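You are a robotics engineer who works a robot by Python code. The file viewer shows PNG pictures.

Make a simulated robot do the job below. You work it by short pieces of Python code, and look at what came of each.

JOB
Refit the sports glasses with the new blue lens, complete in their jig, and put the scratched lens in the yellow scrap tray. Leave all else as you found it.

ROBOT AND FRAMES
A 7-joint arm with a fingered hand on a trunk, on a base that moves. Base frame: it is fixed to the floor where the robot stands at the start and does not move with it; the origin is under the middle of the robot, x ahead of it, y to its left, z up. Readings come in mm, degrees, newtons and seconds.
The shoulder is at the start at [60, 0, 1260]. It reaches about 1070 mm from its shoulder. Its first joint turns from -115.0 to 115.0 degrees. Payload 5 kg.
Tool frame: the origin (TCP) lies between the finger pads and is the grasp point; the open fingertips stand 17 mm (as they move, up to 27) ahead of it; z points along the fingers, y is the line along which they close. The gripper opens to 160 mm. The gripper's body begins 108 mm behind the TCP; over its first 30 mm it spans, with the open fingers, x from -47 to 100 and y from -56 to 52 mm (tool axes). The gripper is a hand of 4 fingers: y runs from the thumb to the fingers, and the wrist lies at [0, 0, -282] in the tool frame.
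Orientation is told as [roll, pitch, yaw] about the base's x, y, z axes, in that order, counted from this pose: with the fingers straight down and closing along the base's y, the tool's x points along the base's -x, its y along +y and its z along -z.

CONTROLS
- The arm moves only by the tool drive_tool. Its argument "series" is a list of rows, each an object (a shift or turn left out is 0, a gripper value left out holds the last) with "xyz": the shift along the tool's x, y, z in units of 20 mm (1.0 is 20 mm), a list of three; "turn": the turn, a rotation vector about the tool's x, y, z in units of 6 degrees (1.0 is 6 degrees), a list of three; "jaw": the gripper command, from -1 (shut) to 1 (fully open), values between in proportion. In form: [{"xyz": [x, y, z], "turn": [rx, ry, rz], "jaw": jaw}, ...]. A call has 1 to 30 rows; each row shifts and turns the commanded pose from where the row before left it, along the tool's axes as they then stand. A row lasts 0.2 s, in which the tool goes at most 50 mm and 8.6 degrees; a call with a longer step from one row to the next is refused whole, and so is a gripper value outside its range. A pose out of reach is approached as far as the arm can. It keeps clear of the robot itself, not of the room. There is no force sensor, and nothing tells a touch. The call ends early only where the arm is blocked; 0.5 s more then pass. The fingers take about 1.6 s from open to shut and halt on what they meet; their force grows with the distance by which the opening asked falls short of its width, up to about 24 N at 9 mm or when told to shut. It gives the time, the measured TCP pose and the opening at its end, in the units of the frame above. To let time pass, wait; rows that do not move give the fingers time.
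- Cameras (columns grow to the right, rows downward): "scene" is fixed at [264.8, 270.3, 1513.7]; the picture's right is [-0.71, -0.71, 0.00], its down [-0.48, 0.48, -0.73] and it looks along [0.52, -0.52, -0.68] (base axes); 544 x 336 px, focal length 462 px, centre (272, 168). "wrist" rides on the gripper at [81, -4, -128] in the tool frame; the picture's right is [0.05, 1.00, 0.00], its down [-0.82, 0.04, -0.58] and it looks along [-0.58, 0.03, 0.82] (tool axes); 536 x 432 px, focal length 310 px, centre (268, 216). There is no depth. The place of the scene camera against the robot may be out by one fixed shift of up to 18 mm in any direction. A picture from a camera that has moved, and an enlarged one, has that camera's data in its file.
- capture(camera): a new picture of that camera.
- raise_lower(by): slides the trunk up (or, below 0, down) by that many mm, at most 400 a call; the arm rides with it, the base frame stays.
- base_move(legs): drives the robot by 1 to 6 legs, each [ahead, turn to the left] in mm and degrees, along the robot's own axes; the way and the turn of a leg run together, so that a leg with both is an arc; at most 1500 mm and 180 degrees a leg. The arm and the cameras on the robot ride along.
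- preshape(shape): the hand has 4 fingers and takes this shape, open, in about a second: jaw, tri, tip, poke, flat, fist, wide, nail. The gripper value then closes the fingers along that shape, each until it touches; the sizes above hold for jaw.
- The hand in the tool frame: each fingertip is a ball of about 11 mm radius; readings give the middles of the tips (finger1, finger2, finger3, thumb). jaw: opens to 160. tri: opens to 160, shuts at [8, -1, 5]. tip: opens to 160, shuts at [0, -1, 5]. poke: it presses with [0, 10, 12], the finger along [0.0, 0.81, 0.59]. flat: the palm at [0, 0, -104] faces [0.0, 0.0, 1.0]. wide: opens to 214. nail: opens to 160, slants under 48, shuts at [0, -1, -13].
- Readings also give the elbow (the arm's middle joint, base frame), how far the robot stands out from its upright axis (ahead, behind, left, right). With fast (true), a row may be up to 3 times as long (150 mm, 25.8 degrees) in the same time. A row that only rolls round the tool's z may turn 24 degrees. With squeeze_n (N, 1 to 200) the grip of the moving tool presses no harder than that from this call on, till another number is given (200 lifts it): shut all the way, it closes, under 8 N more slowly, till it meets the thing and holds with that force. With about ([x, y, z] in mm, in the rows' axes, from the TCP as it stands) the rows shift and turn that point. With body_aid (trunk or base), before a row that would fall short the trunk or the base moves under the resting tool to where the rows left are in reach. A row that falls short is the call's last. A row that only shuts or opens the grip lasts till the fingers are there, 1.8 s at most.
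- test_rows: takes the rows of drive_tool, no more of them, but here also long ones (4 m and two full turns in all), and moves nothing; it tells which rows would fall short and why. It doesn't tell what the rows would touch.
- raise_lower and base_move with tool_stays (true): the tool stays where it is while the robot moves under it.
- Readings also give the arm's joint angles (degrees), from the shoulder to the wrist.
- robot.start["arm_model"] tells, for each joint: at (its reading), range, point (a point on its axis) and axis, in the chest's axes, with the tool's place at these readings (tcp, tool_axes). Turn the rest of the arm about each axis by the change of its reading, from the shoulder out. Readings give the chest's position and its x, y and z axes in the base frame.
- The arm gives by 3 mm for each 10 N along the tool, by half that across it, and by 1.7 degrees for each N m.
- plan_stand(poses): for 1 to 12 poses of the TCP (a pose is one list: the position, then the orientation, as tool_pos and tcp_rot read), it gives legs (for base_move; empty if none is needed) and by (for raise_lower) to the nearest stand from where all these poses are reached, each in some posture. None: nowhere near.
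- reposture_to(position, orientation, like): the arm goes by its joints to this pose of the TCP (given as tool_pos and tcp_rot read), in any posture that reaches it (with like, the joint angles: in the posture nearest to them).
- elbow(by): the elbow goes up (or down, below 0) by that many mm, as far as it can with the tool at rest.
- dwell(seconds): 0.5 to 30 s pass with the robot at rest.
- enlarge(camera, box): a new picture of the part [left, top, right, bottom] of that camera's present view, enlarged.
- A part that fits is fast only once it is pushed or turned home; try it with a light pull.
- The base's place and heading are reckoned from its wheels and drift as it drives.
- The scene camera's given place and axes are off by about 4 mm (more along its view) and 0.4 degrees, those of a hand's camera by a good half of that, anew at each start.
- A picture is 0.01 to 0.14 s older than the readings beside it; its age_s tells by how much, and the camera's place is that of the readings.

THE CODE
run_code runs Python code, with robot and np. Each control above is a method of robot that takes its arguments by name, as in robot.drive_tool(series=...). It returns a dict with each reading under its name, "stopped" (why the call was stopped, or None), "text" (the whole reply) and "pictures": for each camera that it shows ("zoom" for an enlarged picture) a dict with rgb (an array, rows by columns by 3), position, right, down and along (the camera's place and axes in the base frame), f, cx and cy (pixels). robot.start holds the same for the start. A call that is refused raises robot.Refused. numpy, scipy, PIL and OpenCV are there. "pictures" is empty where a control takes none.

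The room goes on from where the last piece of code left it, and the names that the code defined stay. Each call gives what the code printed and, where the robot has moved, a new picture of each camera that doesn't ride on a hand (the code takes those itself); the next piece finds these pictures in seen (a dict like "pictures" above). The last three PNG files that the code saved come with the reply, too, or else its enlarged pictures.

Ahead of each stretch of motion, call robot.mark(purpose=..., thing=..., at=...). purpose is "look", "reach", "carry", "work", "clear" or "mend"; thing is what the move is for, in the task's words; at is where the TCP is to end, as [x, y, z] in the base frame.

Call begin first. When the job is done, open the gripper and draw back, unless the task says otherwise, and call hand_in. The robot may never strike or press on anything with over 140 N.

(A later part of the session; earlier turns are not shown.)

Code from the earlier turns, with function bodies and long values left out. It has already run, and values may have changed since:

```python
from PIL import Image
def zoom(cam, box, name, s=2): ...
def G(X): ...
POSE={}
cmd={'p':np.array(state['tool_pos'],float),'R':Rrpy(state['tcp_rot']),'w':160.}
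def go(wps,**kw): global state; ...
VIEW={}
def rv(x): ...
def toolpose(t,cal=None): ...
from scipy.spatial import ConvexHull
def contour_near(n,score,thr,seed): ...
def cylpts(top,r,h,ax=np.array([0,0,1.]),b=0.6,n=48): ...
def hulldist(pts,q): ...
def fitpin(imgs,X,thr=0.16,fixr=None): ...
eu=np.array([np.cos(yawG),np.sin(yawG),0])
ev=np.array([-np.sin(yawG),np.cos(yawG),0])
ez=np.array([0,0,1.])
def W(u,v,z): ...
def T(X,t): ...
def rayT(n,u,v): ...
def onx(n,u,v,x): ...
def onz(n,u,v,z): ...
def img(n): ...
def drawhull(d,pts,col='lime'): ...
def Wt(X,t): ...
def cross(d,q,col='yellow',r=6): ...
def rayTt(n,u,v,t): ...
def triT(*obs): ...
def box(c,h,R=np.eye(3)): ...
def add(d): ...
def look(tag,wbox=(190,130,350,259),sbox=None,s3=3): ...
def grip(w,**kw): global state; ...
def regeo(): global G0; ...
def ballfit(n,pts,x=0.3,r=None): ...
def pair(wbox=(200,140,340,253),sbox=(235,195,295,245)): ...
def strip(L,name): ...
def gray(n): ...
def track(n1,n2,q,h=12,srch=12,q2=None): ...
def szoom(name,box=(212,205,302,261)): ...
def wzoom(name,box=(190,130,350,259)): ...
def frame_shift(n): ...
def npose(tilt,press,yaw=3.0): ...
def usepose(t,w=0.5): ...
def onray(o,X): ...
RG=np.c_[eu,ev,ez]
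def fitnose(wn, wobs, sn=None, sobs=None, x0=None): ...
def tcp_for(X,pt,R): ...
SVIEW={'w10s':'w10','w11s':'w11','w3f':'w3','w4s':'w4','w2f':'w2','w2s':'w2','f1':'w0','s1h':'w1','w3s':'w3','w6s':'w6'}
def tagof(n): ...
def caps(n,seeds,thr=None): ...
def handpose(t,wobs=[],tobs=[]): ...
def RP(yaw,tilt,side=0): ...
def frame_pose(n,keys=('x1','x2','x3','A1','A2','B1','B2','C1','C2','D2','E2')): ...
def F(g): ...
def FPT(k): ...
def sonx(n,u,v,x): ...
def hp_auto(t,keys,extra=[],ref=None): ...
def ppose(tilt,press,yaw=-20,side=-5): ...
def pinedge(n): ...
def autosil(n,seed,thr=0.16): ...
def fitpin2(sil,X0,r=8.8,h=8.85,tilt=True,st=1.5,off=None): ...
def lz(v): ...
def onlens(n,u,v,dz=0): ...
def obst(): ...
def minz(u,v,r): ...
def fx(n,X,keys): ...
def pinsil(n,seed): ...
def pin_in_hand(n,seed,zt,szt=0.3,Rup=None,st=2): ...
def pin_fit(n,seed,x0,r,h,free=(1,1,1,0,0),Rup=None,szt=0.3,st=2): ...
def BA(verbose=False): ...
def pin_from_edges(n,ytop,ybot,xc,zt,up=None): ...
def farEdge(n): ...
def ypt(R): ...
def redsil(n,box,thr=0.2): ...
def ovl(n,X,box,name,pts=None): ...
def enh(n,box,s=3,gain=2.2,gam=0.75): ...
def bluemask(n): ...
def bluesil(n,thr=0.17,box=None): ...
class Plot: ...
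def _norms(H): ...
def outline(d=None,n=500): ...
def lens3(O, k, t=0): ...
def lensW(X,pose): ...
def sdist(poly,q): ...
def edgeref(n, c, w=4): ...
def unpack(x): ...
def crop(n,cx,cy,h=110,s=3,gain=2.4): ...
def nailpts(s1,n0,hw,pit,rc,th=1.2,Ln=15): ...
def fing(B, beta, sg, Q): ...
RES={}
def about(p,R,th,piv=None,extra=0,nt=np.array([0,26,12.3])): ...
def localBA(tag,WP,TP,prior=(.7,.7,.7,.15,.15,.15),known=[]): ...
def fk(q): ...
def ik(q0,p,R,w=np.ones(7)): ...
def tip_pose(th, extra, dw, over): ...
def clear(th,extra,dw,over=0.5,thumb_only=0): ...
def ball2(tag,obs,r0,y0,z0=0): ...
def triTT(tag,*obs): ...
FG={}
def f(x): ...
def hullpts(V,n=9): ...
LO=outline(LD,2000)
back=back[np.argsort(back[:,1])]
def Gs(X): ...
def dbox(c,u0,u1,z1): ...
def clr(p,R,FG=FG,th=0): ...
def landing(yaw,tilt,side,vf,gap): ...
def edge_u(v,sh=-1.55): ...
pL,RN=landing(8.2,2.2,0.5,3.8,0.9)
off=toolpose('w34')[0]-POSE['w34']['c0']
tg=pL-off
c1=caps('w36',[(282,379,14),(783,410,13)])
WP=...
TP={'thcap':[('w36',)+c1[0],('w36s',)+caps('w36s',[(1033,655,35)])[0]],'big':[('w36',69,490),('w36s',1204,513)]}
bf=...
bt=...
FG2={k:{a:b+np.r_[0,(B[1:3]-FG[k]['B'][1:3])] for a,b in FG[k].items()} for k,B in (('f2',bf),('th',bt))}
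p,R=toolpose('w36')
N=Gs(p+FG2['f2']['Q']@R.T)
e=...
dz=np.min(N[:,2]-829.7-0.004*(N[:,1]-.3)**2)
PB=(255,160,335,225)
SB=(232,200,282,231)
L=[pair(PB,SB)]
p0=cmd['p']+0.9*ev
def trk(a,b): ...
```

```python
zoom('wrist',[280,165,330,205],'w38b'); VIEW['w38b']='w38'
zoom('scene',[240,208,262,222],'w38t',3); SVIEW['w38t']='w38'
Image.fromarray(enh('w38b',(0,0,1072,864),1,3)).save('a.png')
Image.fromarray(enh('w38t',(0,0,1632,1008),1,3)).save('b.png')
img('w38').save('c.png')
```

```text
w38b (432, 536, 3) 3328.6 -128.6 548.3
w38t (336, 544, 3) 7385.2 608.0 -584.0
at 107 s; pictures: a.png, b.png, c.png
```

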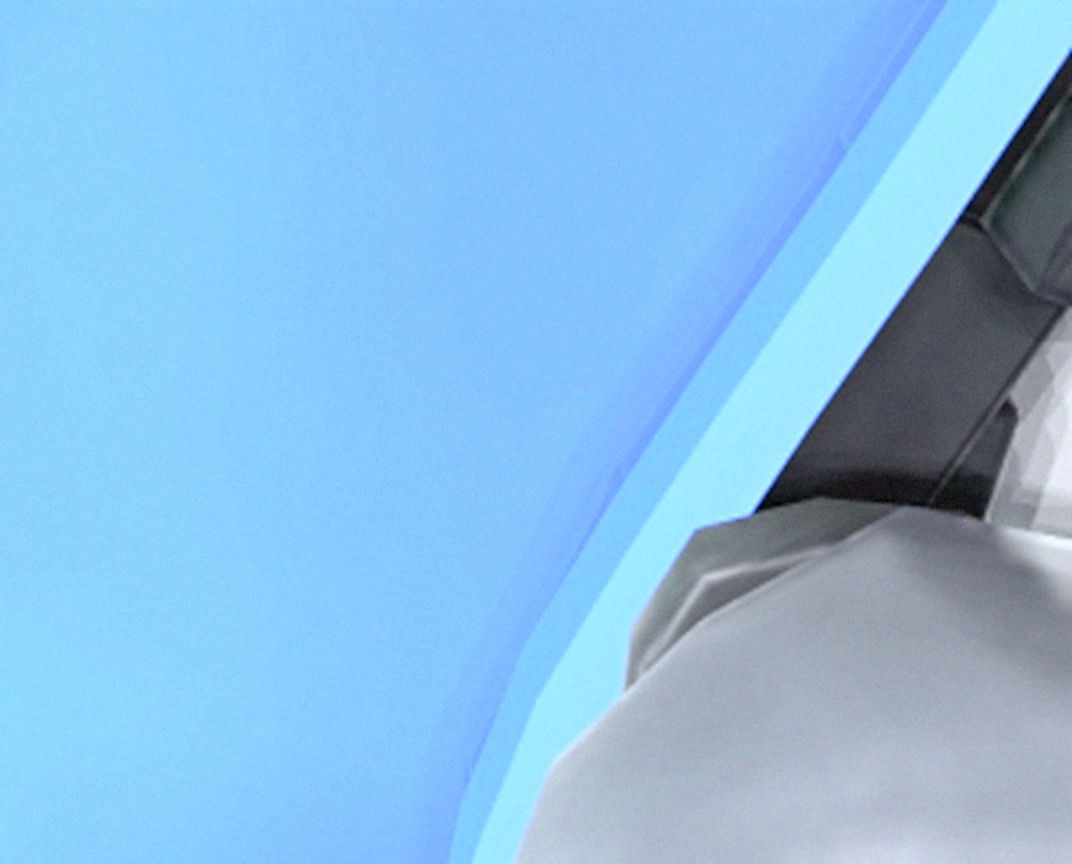

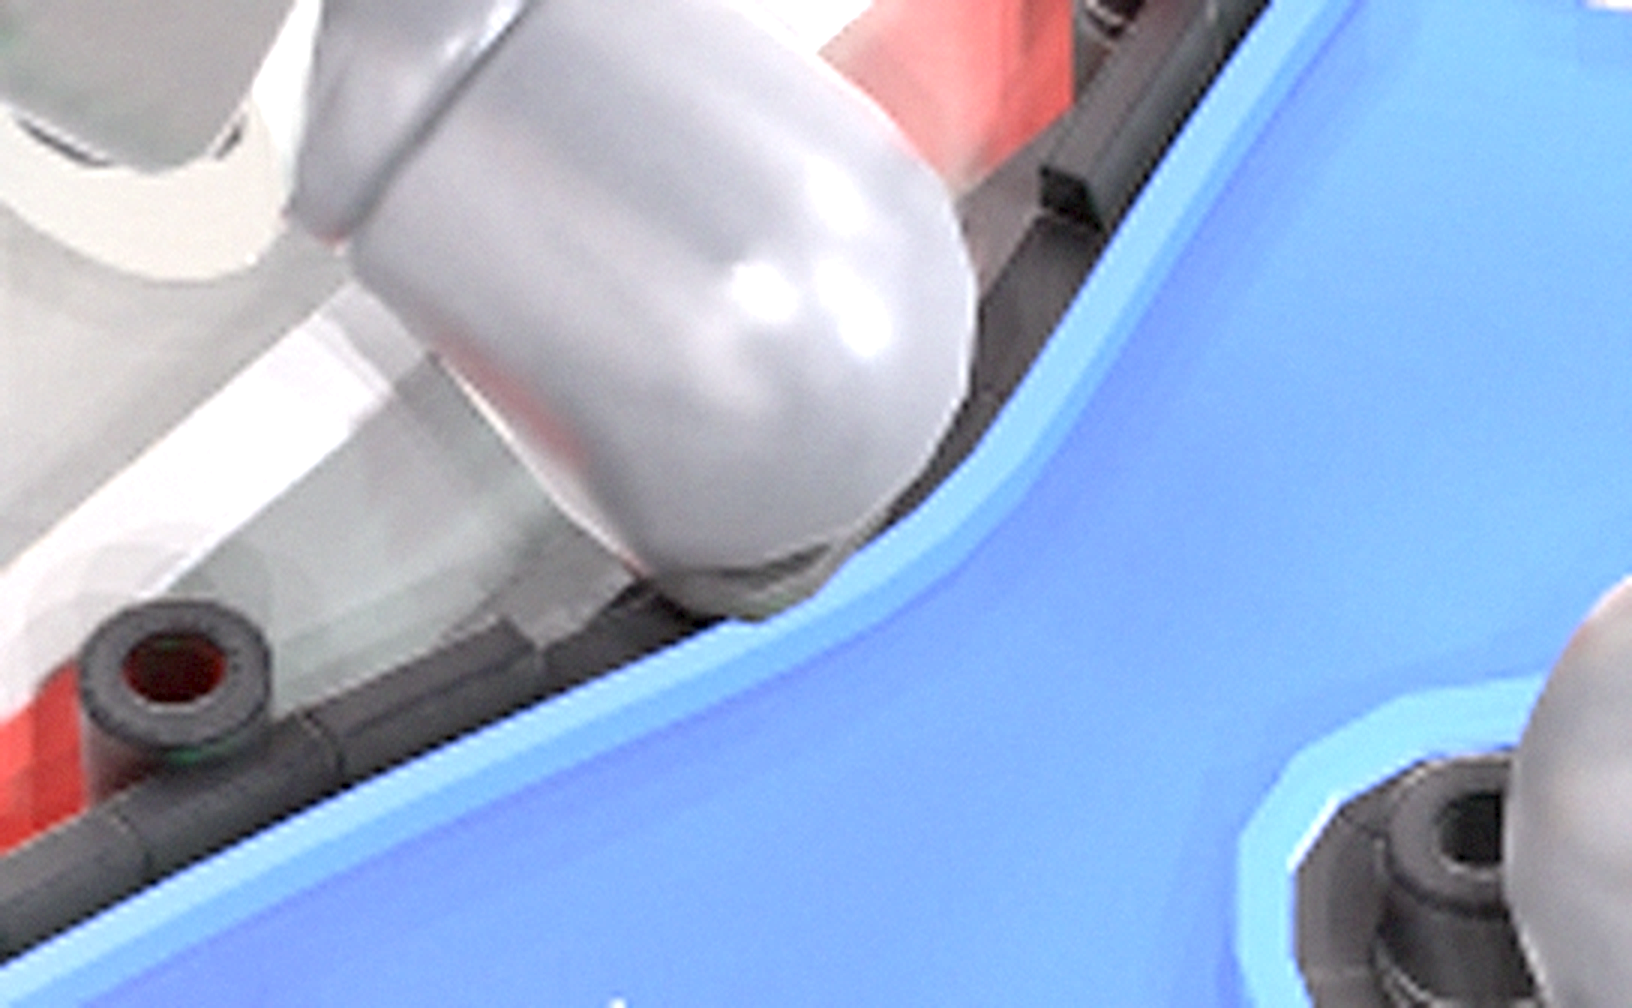

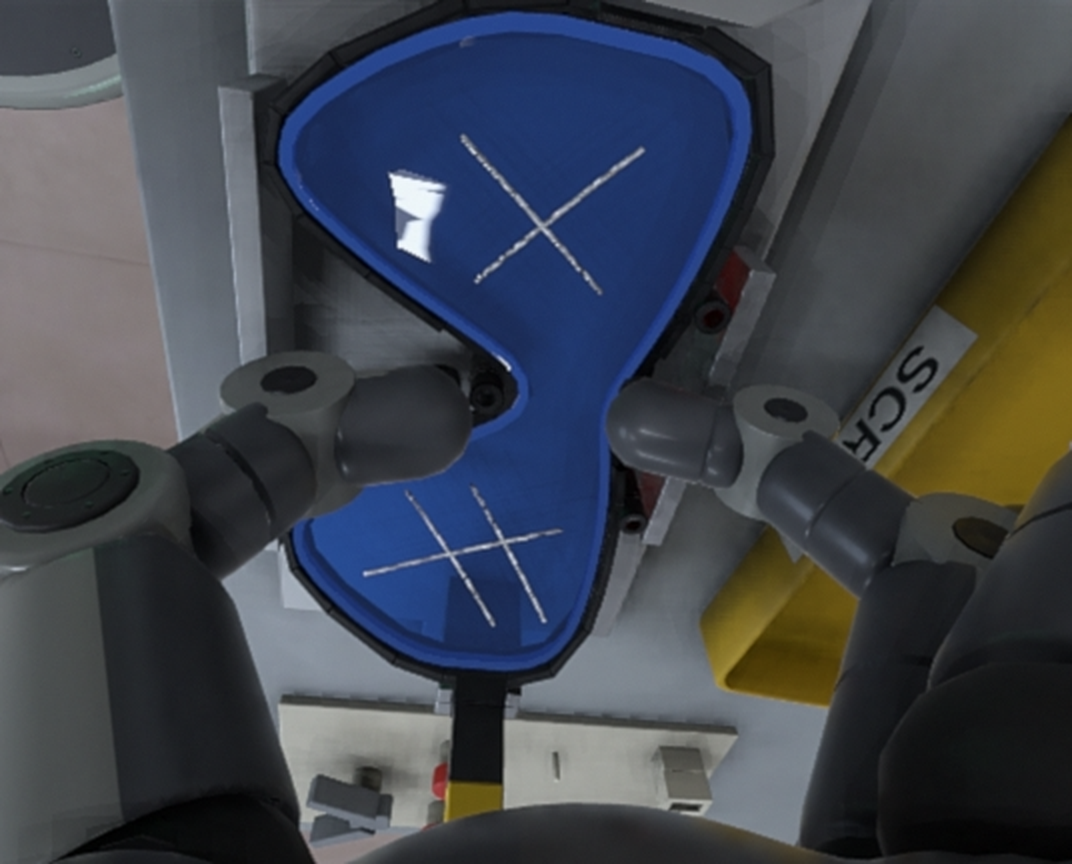

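```python
c1=caps('w38',[(288,379,14),(785,410,13)])
WP={'nboss':[('w38a',357,463),('w38s',775,573)],'bossL':[('w38',712,315),('w38s',288,511)],'bossR':[('w38',632,521),('w38s',658,201)],
    'D2':[('w38a',745,112),('w38s',453,639)],'E2':[('w38a',322,70),('w38s',649,754)],'C2':[('w38',563,531),('w38s',814,259)],'x3':[('w38',543,226),('w38s',479,761)],'B1':[('w38a',305,748),('w38s',937,437)]}
TP={'thcap':[('w38',)+c1[0],('w38s',)+caps('w38s',[(1029,710,35)])[0]],'big':[('w38',73,489),('w38s',1207,576)],'ncorner':[('w38b',694,531),('w38t',765,622)]}
o38=localBA('w38',WP,TP,known=[('thcap',0,13.2,0.2),('x3',2,837.7,0.3),('D2',2,834.4,0.3),('nboss',2,834.7,0.3),('bossL',2,838.1,0.3)])
bf=ball2('w38',{'w38a':[(755,552),(764,497),(799,447),(768,617),(813,677),(857,702)],'w38t':[(977,300),(968,395),(930,465),(880,522),(830,545),(760,565),(955,205)]},10.8,26,-16)
print('f2 centre',G(Wt(bf[:3],'w38')),'corner',G(Wt(o38['ncorner'],'w38')),'f2cap',onx('w38',*c1[1],10.7))
c0=caps('w37',[(282,379,14),(783,410,13)]); print(c0,c1)
print('thumb DIP',G(Wt(o38['thcap']*[0,1,1],'w38')))
```

```text
w38 hand [-32.64   0.68 824.49] cmd [-33.24   1.58 823.56] ypt [8.  2.3 0.5] d [ 0.11 -0.62  0.82 -0.01 -0.08 -0.23]
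  nboss [-44.3    0.47 834.69] [1.0, 1.6]
  bossL [ -0.96  30.24 838.14] [1.0, 0.5]
  bossR [ -1.44 -29.13 838.97] [3.8, 1.2]
  D2 [-24.13  29.61 834.35] [0.2, 0.4]
  E2 [-50.39  27.78 834.23] [0.4, 0.7]
  C2 [-18.76 -35.58 836.65] [2.0, 0.8]
  x3 [-39.44  42.14 837.67] [0.4, 0.3]
  B1 [-44.5  -26.13 833.74] [0.1, 0.1]
  thcap [ 13.27 -49.28 -25.29] [0.9, 0.7]
  big [ 15.15 -68.86 -61.84] [0.3, 0.2]
  ncorner [ 5.02 20.94 -5.53] [0.6, 1.2]
ball [  0.    26.77 -16.61  10.75] res [-0.   0.  -0.2  0.1  0.2  0.1 -0.2  0.1  0.1  0.3  0.  -0.1 -0.3 -0.   0. ]
f2 centre [ -6.79   4.18 842.16] corner [-12.84   8.48 830.89] f2cap [ 10.7   51.17 -25.11]
[(282.6, 379.5), (783.6, 410.0)] [(288.6, 379.9), (785.9, 410.1)]
thumb DIP [-82.37  -6.52 847.81]
at 107 s; pictures: none, as the robot has not moved
```

```python
PB=(270,160,340,216); SB=(236,204,268,224)
L=[pair(PB,SB)]
go([(cmd['p']-1.6*ez,None,None,1.6)])
L.append(pair(PB,SB)); look('w39',wbox=(190,130,350,259),sbox=(222,190,312,246)); SVIEW['w39s']='w39'; usepose('w39')
def trk(a,b,Q={'x3':(478,761),'C2':(813,259),'bossL':(288,511),'f2hl':(520,375),'thcap':(1029,710),'cam':(372,175)}): 
    return {k:np.round(track(a,b,q,srch=20)[0]*3/8.7,2) for k,q in Q.items()}
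print('mm in the picture plane',trk('w38s','w39s')); print(trk('w37s','w38s'))
print(caps('w39',[(288,379,14),(785,410,13)]))
strip(L,'L.png')
```

```text
t 107.2 stopped None pos [ 701.8 -144.7  823.8] rot [2.2, 0.5, -76.7] w 29.7 | err [1.32, -0.45, 1.84] [0.0, -0.0, 0.1]
  tips [[30.2, 125.5, -15.3], [0.0, 24.9, -12.2], [-30.8, 125.1, -15.0], [0.4, -26.6, -13.3]] 
  q [14.3, 51.7, -4.4, 111.2, 13.1, 18.8, -51.8] chest [173.5, -0.6, 1260.0]
w39a (432, 536, 3) 1039.8 261.3 288.0
w39s (336, 544, 3) 2769.5 302.0 -132.0
mm in the picture plane {'x3': array([0., 0.]), 'C2': array([0.09, 0.  ]), 'bossL': array([0., 0.]), 'f2hl': array([0.09, 0.  ]), 'thcap': array([-0.09,  0.  ]), 'cam': array([-0.09,  0.  ])}
{'x3': array([0., 0.]), 'C2': array([0., 0.]), 'bossL': array([0., 0.]), 'f2hl': array([1.72, 0.78]), 'thcap': array([1.29, 0.34]), 'cam': array([2.24, 0.78])}
[(288.6, 379.5), (785.2, 409.9)]
at 107 s; pictures: scene, w39a.png, w39s.png, L.png
```

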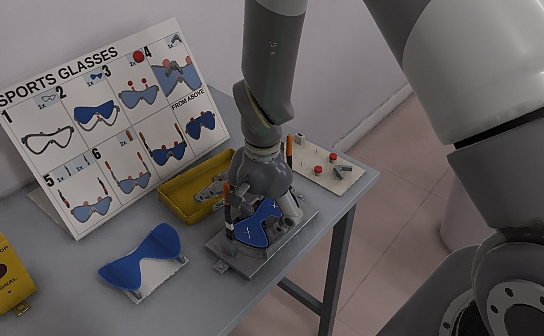

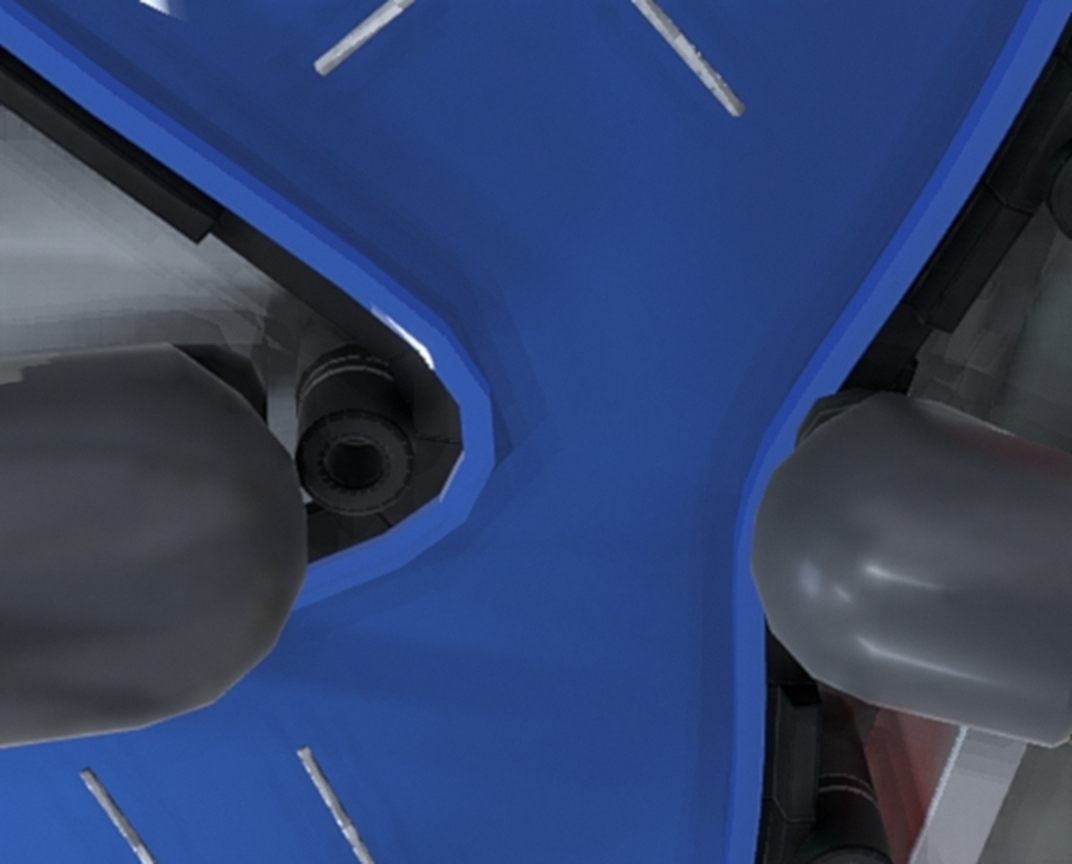

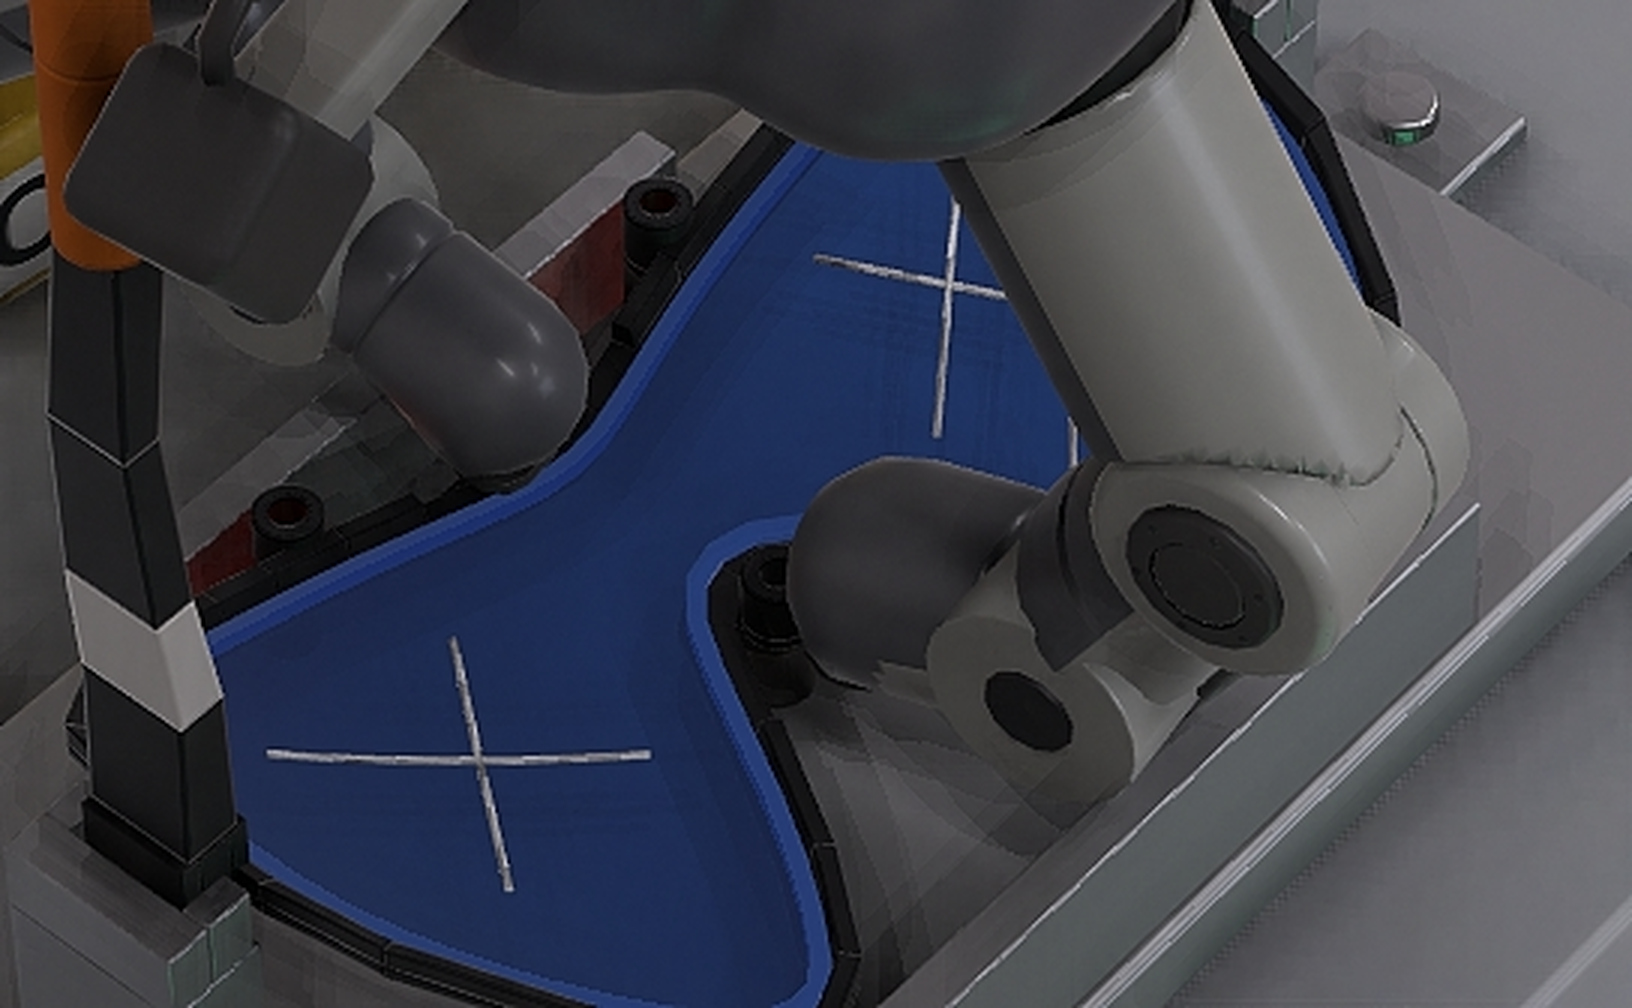

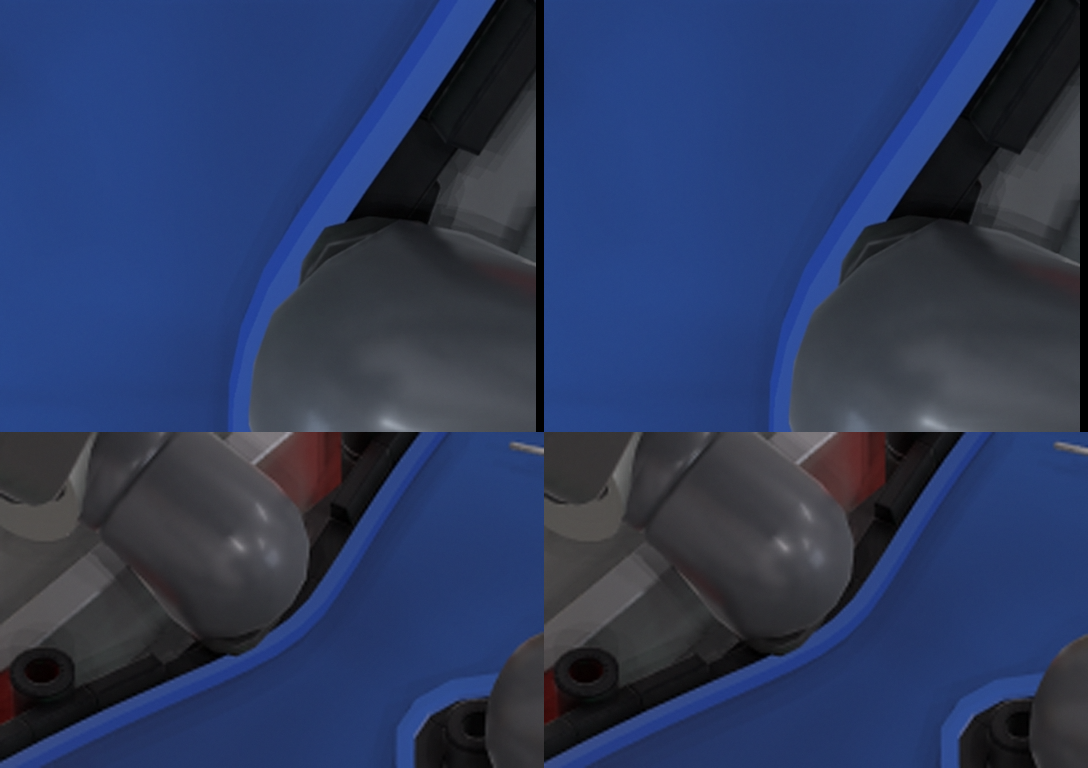

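```python
L=[pair(PB,SB)]; prev='w39s'
for i,dz in enumerate((3.0,1.2,1.3)):
    go([(cmd['p']+dz*ez,None,None,1.6)])
    t='w40%d'%i; look(t,wbox=(190,130,350,259),sbox=(222,190,312,246)); SVIEW[t+'s']=t; usepose(t)
    print('  shift',trk('w39s',t+'s'),caps(t,[(285,379,14),(785,410,13)]))
    L.append(pair(PB,SB))
strip(L[1:],'L.png')
```

```text
t 108.1 stopped None pos [ 700.4 -145.4  824.8] rot [2.2, 0.5, -76.7] w 29.0 | err [-0.08, -1.15, -0.16] [0.0, -0.0, 0.1]
  tips [[30.2, 125.5, -15.3], [-0.8, 26.0, -11.2], [-30.8, 125.1, -15.0], [0.1, -28.2, -13.6]] 
  q [14.4, 51.5, -4.3, 111.4, 13.0, 18.7, -51.9] chest [173.7, -0.7, 1259.8]
w400a (432, 536, 3) 1039.8 261.3 288.0
w400s (336, 544, 3) 2769.5 302.0 -132.0
  shift {'x3': array([0., 0.]), 'C2': array([0.09, 0.  ]), 'bossL': array([0., 0.]), 'f2hl': array([ 0.34, -0.17]), 'thcap': array([ 1.29, -0.26]), 'cam': array([ 0.78, -0.43])} [(285.7, 379.0), (784.7, 408.8)]
t 108.8 stopped None pos [ 699.9 -145.5  825.1] rot [2.0, 0.5, -76.8] w 31.0 | err [-0.58, -1.25, -1.06] [-0.05, 0.19, 0.0]
  tips [[30.2, 125.5, -15.3], [-0.7, 25.6, -12.2], [-30.8, 125.1, -15.0], [0.1, -28.2, -13.6]] 
  q [14.2, 51.4, -4.6, 111.5, 12.9, 19.0, -51.8] chest [173.8, -0.7, 1259.9]
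w401a (432, 536, 3) 1039.8 261.3 288.0
w401s (336, 544, 3) 2769.5 302.0 -132.0
  shift {'x3': array([-0.09,  0.  ]), 'C2': array([0.09, 0.  ]), 'bossL': array([0., 0.]), 'f2hl': array([ 0.43, -0.34]), 'thcap': array([ 2.59, -0.09]), 'cam': array([ 0.95, -0.6 ])} [(284.3, 379.4), (786.5, 409.8)]
t 109.5 stopped None pos [ 698.9 -145.2  827.2] rot [2.0, 0.5, -76.8] w 29.4 | err [-1.58, -0.95, -0.26] [-0.05, 0.19, 0.0]
  tips [[30.2, 125.5, -15.3], [-0.5, 24.2, -10.7], [-30.8, 125.1, -15.0], [0.5, -28.4, -13.2]] 
  q [14.1, 51.3, -4.6, 111.6, 12.9, 19.0, -51.8] chest [173.7, -0.7, 1259.9]
w402a (432, 536, 3) 1039.8 261.3 288.0
w402s (336, 544, 3) 2769.5 302.0 -132.0
  shift {'x3': array([-0.09, -0.09]), 'C2': array([0.09, 0.  ]), 'bossL': array([0., 0.]), 'f2hl': array([1.03, 0.09]), 'thcap': array([2.59, 0.26]), 'cam': array([ 0.86, -0.09])} [(284.4, 378.5), (784.4, 409.2)]
at 109 s; pictures: scene, w402a.png, w402s.png, L.png
```

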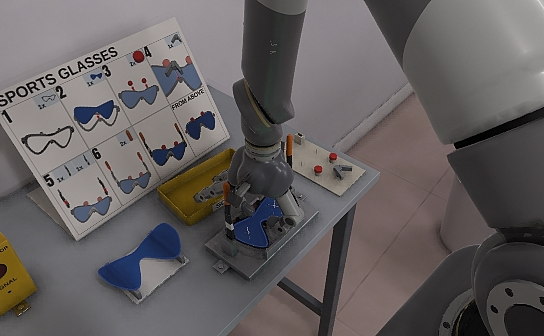

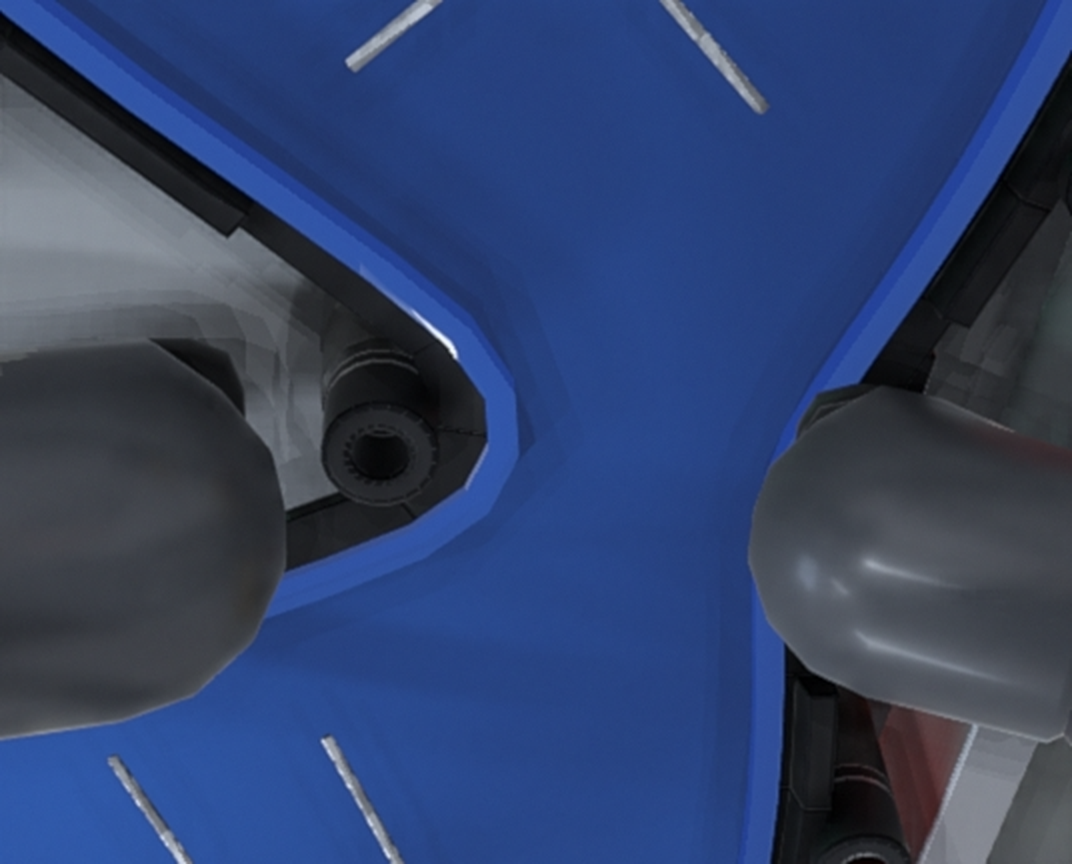

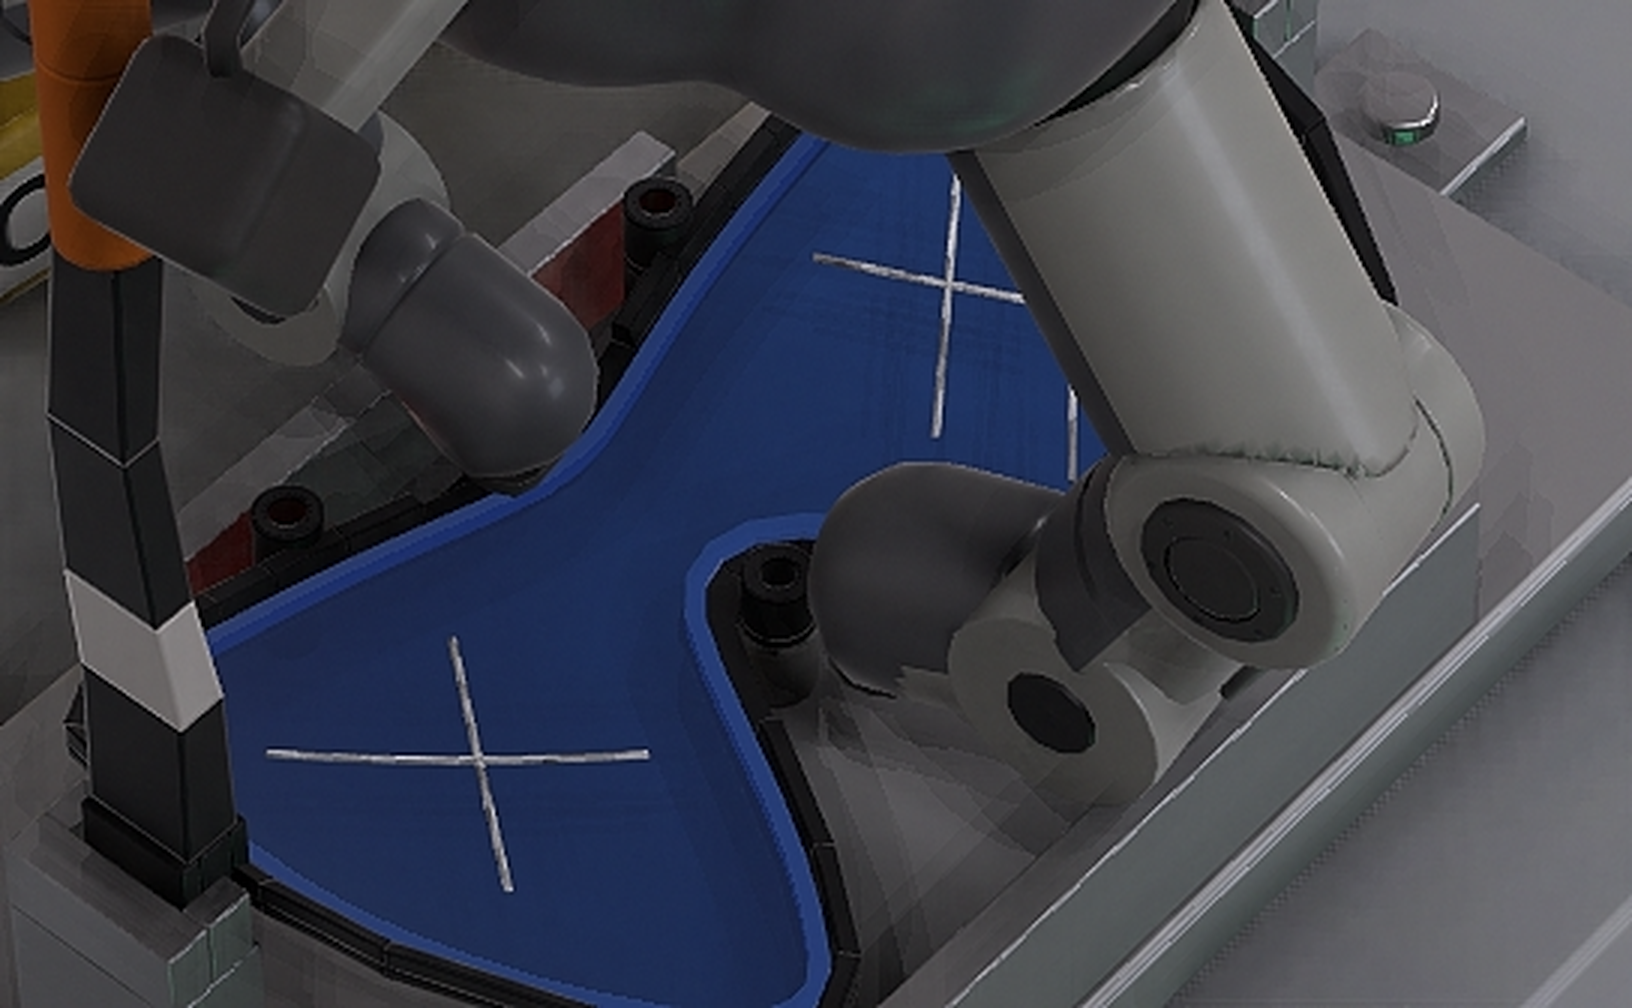

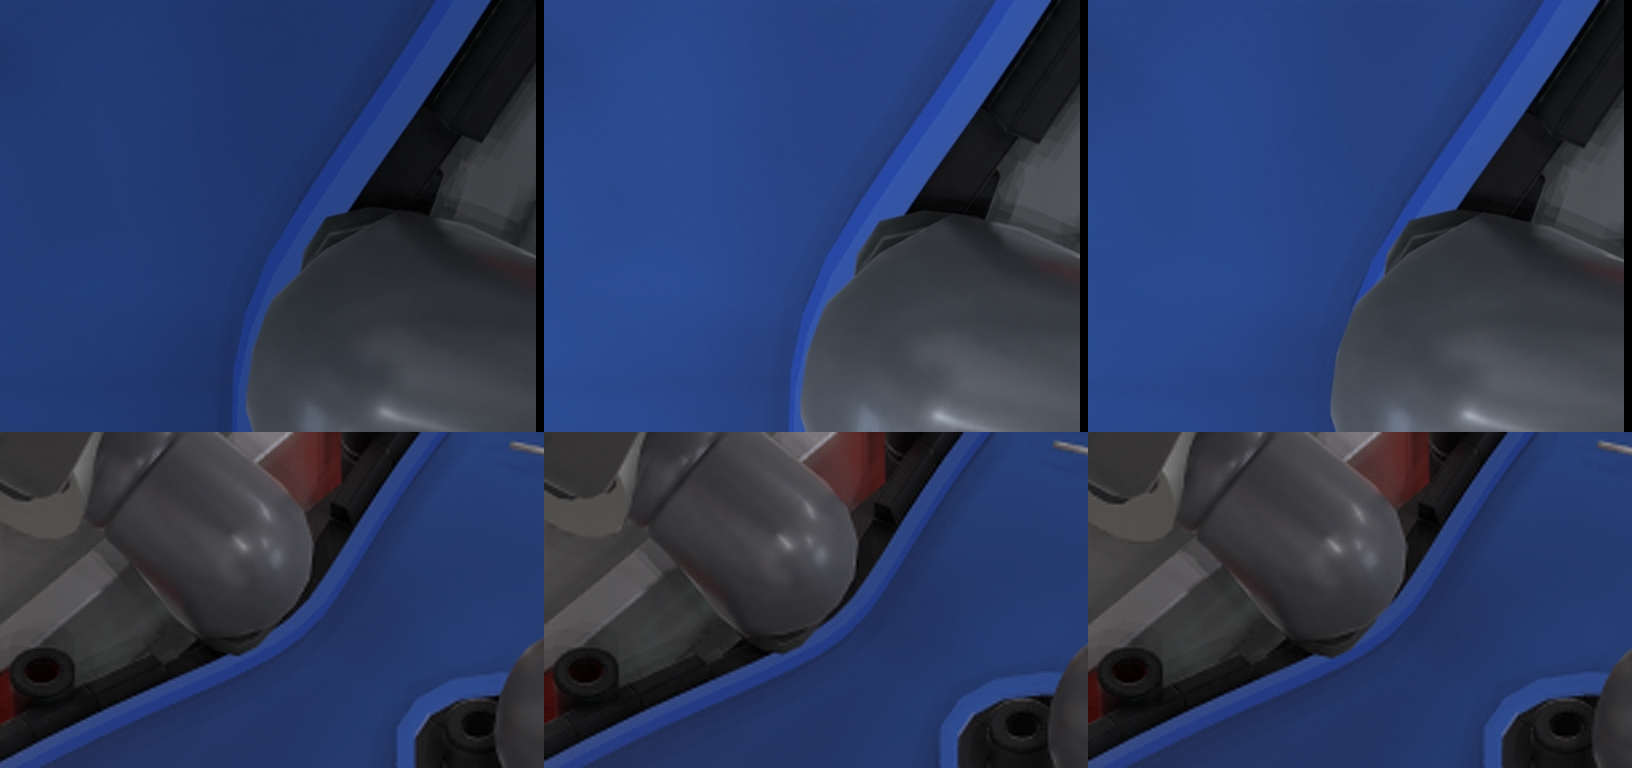

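```python
def boxnail(nm,B,D,sg):
    be=np.arctan2(B[2]-D[2],abs(B[1]-D[1])); x=RES[nm]; q=nailpts(x[-6],x[-5],x[-4],x[-3],0.01,Ln=x[-1])
    # add points along the edges
    Q=fing(B[1:3],be,sg,q); H=Q[ConvexHull(Q,qhull_options='QJ').vertices]; tip=Q[np.argsort(Q[:,1]*sg)[:28]]
    lo=tip[np.argmax(tip[:,2])]; hi=tip[np.argmin(tip[:,2])]; xs=np.linspace(-x[-4],x[-4],9)
    return np.concatenate([Q[::7],[[a,lo[1],lo[2]] for a in xs],[[a,hi[1],hi[2]] for a in xs]])
def FGw(dw=0):
    o={}
    for nm,B,D,sg in (('f2',[0,26.4,-16.3],[0,50.6,-25.05],1),('th',[0,-28.4,-18.2],[0,-50.6,-25.1],-1)):
        B=np.array(B,float)+[0,sg*dw,0]; D=np.array(D,float)+[0,sg*dw,0]; o[nm]=dict(B=B,D=D,Q=boxnail(nm,B,D,sg))
    return o
nt_=LO[(LO[:,0]<-33)&(LO[:,0]>-80)&(np.abs(LO[:,1])<36)]
def ledge_clear(N):
    # horizontal room of points inside the notch to the ledge's free edge (3.3 mm off the nominal lens edge)
    d=np.linalg.norm(N[:,None,:2]-(nt_+[-0.3,0.3])[None],axis=2).min(1)-3.3
    return np.maximum(d,N[:,2]-(829.7+0.004*N[:,1]**2)).min()
def ev_(x,dw,gap):
    global FG
    FG=FGw(dw); p,R=landing(*x,gap); o=clr(p,R,FG); o['ledge']=round(ledge_clear(Gs(p+FG['th']['Q']@R.T)),1); return p,R,o
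# what the last landing was, by this model
FGx=FGw(0); p,R=toolpose('w38'); p=p+2.3*eu; N=Gs(p+FGx['f2']['Q']@R.T); print('last landing gap',np.min(N[:,0]-edge_u(N[:,1])),'nail z',N[:,2].min(),clr(p,R,FGx),ledge_clear(Gs(p+FGx['th']['Q']@R.T)))
best=[]
for yaw in (5,6.5,8,9.5):
  for tl in (1.5,2.5,3.5):
    for vf in (3,4.5,6):
      for dw in (0,1,2):
        x=(yaw,tl,0.8,vf); a=ev_(x,dw,1.2)[2]; b=ev_(x,dw,-1.2)[2]
        sc=min(a['bwall']+0.7,b['bwall'],a['fwall'],b['fwall']+0.5,a['boss']+0.5,a['rim'],a['nailboss'],a['cam']-0.7,a['ledge'])
        best.append((sc,x,dw,a,b))
best.sort(key=lambda t:-t[0])
for b in best[:6]: print(b)
```

```text
last landing gap -0.12242464055098168 nail z 830.5618368054737 {'bwall': 0.9, 'fwall': 2.5, 'boss': -0.1, 'rim': 0.2, 'nailboss': 0.9, 'thnailz': 829.2, 'cam': 3.0} -0.3527484696177088
(0.29999999999999993, (8, 1.5, 0.8, 4.5), 2, {'bwall': -0.4, 'fwall': 1.4, 'boss': 1.7, 'rim': 1.2, 'nailboss': 3.3, 'thnailz': 829.1, 'cam': 1.5, 'ledge': np.float64(1.2)}, {'bwall': 0.4, 'fwall': 0.2, 'boss': 3.8, 'rim': 2.1, 'nailboss': 5.6, 'thnailz': 829.1, 'cam': 3.9, 'ledge': np.float64(2.5)})
(0.20000000000000007, (8, 1.5, 0.8, 6), 2, {'bwall': -0.4, 'fwall': 1.7, 'boss': 1.2, 'rim': 2.3, 'nailboss': 2.6, 'thnailz': 829.2, 'cam': 0.9, 'ledge': np.float64(2.3)}, {'bwall': 0.4, 'fwall': 0.4, 'boss': 3.3, 'rim': 3.2, 'nailboss': 5.0, 'thnailz': 829.2, 'cam': 3.2, 'ledge': np.float64(3.6)})
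(0.2, (8, 2.5, 0.8, 4.5), 1, {'bwall': -0.2, 'fwall': 1.5, 'boss': -0.3, 'rim': 0.4, 'nailboss': 1.2, 'thnailz': 828.3, 'cam': 2.8, 'ledge': np.float64(0.5)}, {'bwall': 0.7, 'fwall': -0.0, 'boss': 1.8, 'rim': 1.2, 'nailboss': 3.6, 'thnailz': 828.3, 'cam': 5.1, 'ledge': np.float64(1.7)})
(0.19999999999999996, (9.5, 1.5, 0.8, 6), 2, {'bwall': -0.5, 'fwall': 2.0, 'boss': 1.1, 'rim': 1.1, 'nailboss': 2.5, 'thnailz': 829.2, 'cam': 2.8, 'ledge': np.float64(1.1)}, {'bwall': 0.4, 'fwall': 0.7, 'boss': 3.2, 'rim': 2.0, 'nailboss': 4.9, 'thnailz': 829.2, 'cam': 5.2, 'ledge': np.float64(2.4)})
(0.10000000000000009, (6.5, 2.5, 0.8, 4.5), 1, {'bwall': -0.1, 'fwall': 1.2, 'boss': -0.2, 'rim': 1.6, 'nailboss': 1.3, 'thnailz': 828.3, 'cam': 0.8, 'ledge': np.float64(1.6)}, {'bwall': 0.8, 'fwall': -0.2, 'boss': 1.9, 'rim': 2.4, 'nailboss': 3.7, 'thnailz': 828.3, 'cam': 3.2, 'ledge': np.float64(2.9)})
(np.float64(0.1), (8, 1.5, 0.8, 3), 2, {'bwall': -0.4, 'fwall': 1.1, 'boss': 2.3, 'rim': 0.2, 'nailboss': 3.8, 'thnailz': 829.0, 'cam': 2.1, 'ledge': np.float64(0.1)}, {'bwall': 0.5, 'fwall': -0.1, 'boss': 4.4, 'rim': 1.1, 'nailboss': 6.2, 'thnailz': 829.0, 'cam': 4.5, 'ledge': np.float64(1.4)})
at 109 s; pictures: none, as the robot has not moved
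```

```python
pL,RN,o=ev_((8,2.0,0.8,5),1.7,1.6); print(G(pL),o)
off=np.array([-0.6,-0.9,-1.0])
robot.mark(purpose='mend',thing='scratched lens',at=[float(x) for x in pL])
tg=pL-RG@off
go([(cmd['p']+3*ez,None,None,4),(tg+6*ez,RN,33.3,10)])
look('w41',wbox=(190,130,350,259),sbox=(222,190,312,246)); SVIEW['w41s']='w41'; usepose('w41')
```

```text
[-29.98   1.94 823.99] {'bwall': -0.4, 'fwall': 1.5, 'boss': 0.5, 'rim': 1.1, 'nailboss': 2.0, 'thnailz': 828.7, 'cam': 1.7, 'ledge': np.float64(1.2)}
t 110.4 stopped None pos [ 704.3 -142.7  829.6] rot [1.8, 0.8, -76.8] w 32.7 | err [0.09, -0.04, -1.39] [-0.05, 0.19, 0.2]
  tips [[30.2, 125.5, -15.3], [-0.1, 27.6, -11.1], [-30.8, 125.1, -15.0], [0.0, -30.1, -14.5]] 
  q [13.9, 51.1, -4.7, 110.9, 12.4, 20.5, -51.8] chest [173.7, -0.8, 1259.9]
w41a (432, 536, 3) 1039.8 261.3 288.0
w41s (336, 544, 3) 2769.5 302.0 -132.0
at 110 s; pictures: scene, w41.png, w41a.png, w41s.png
```

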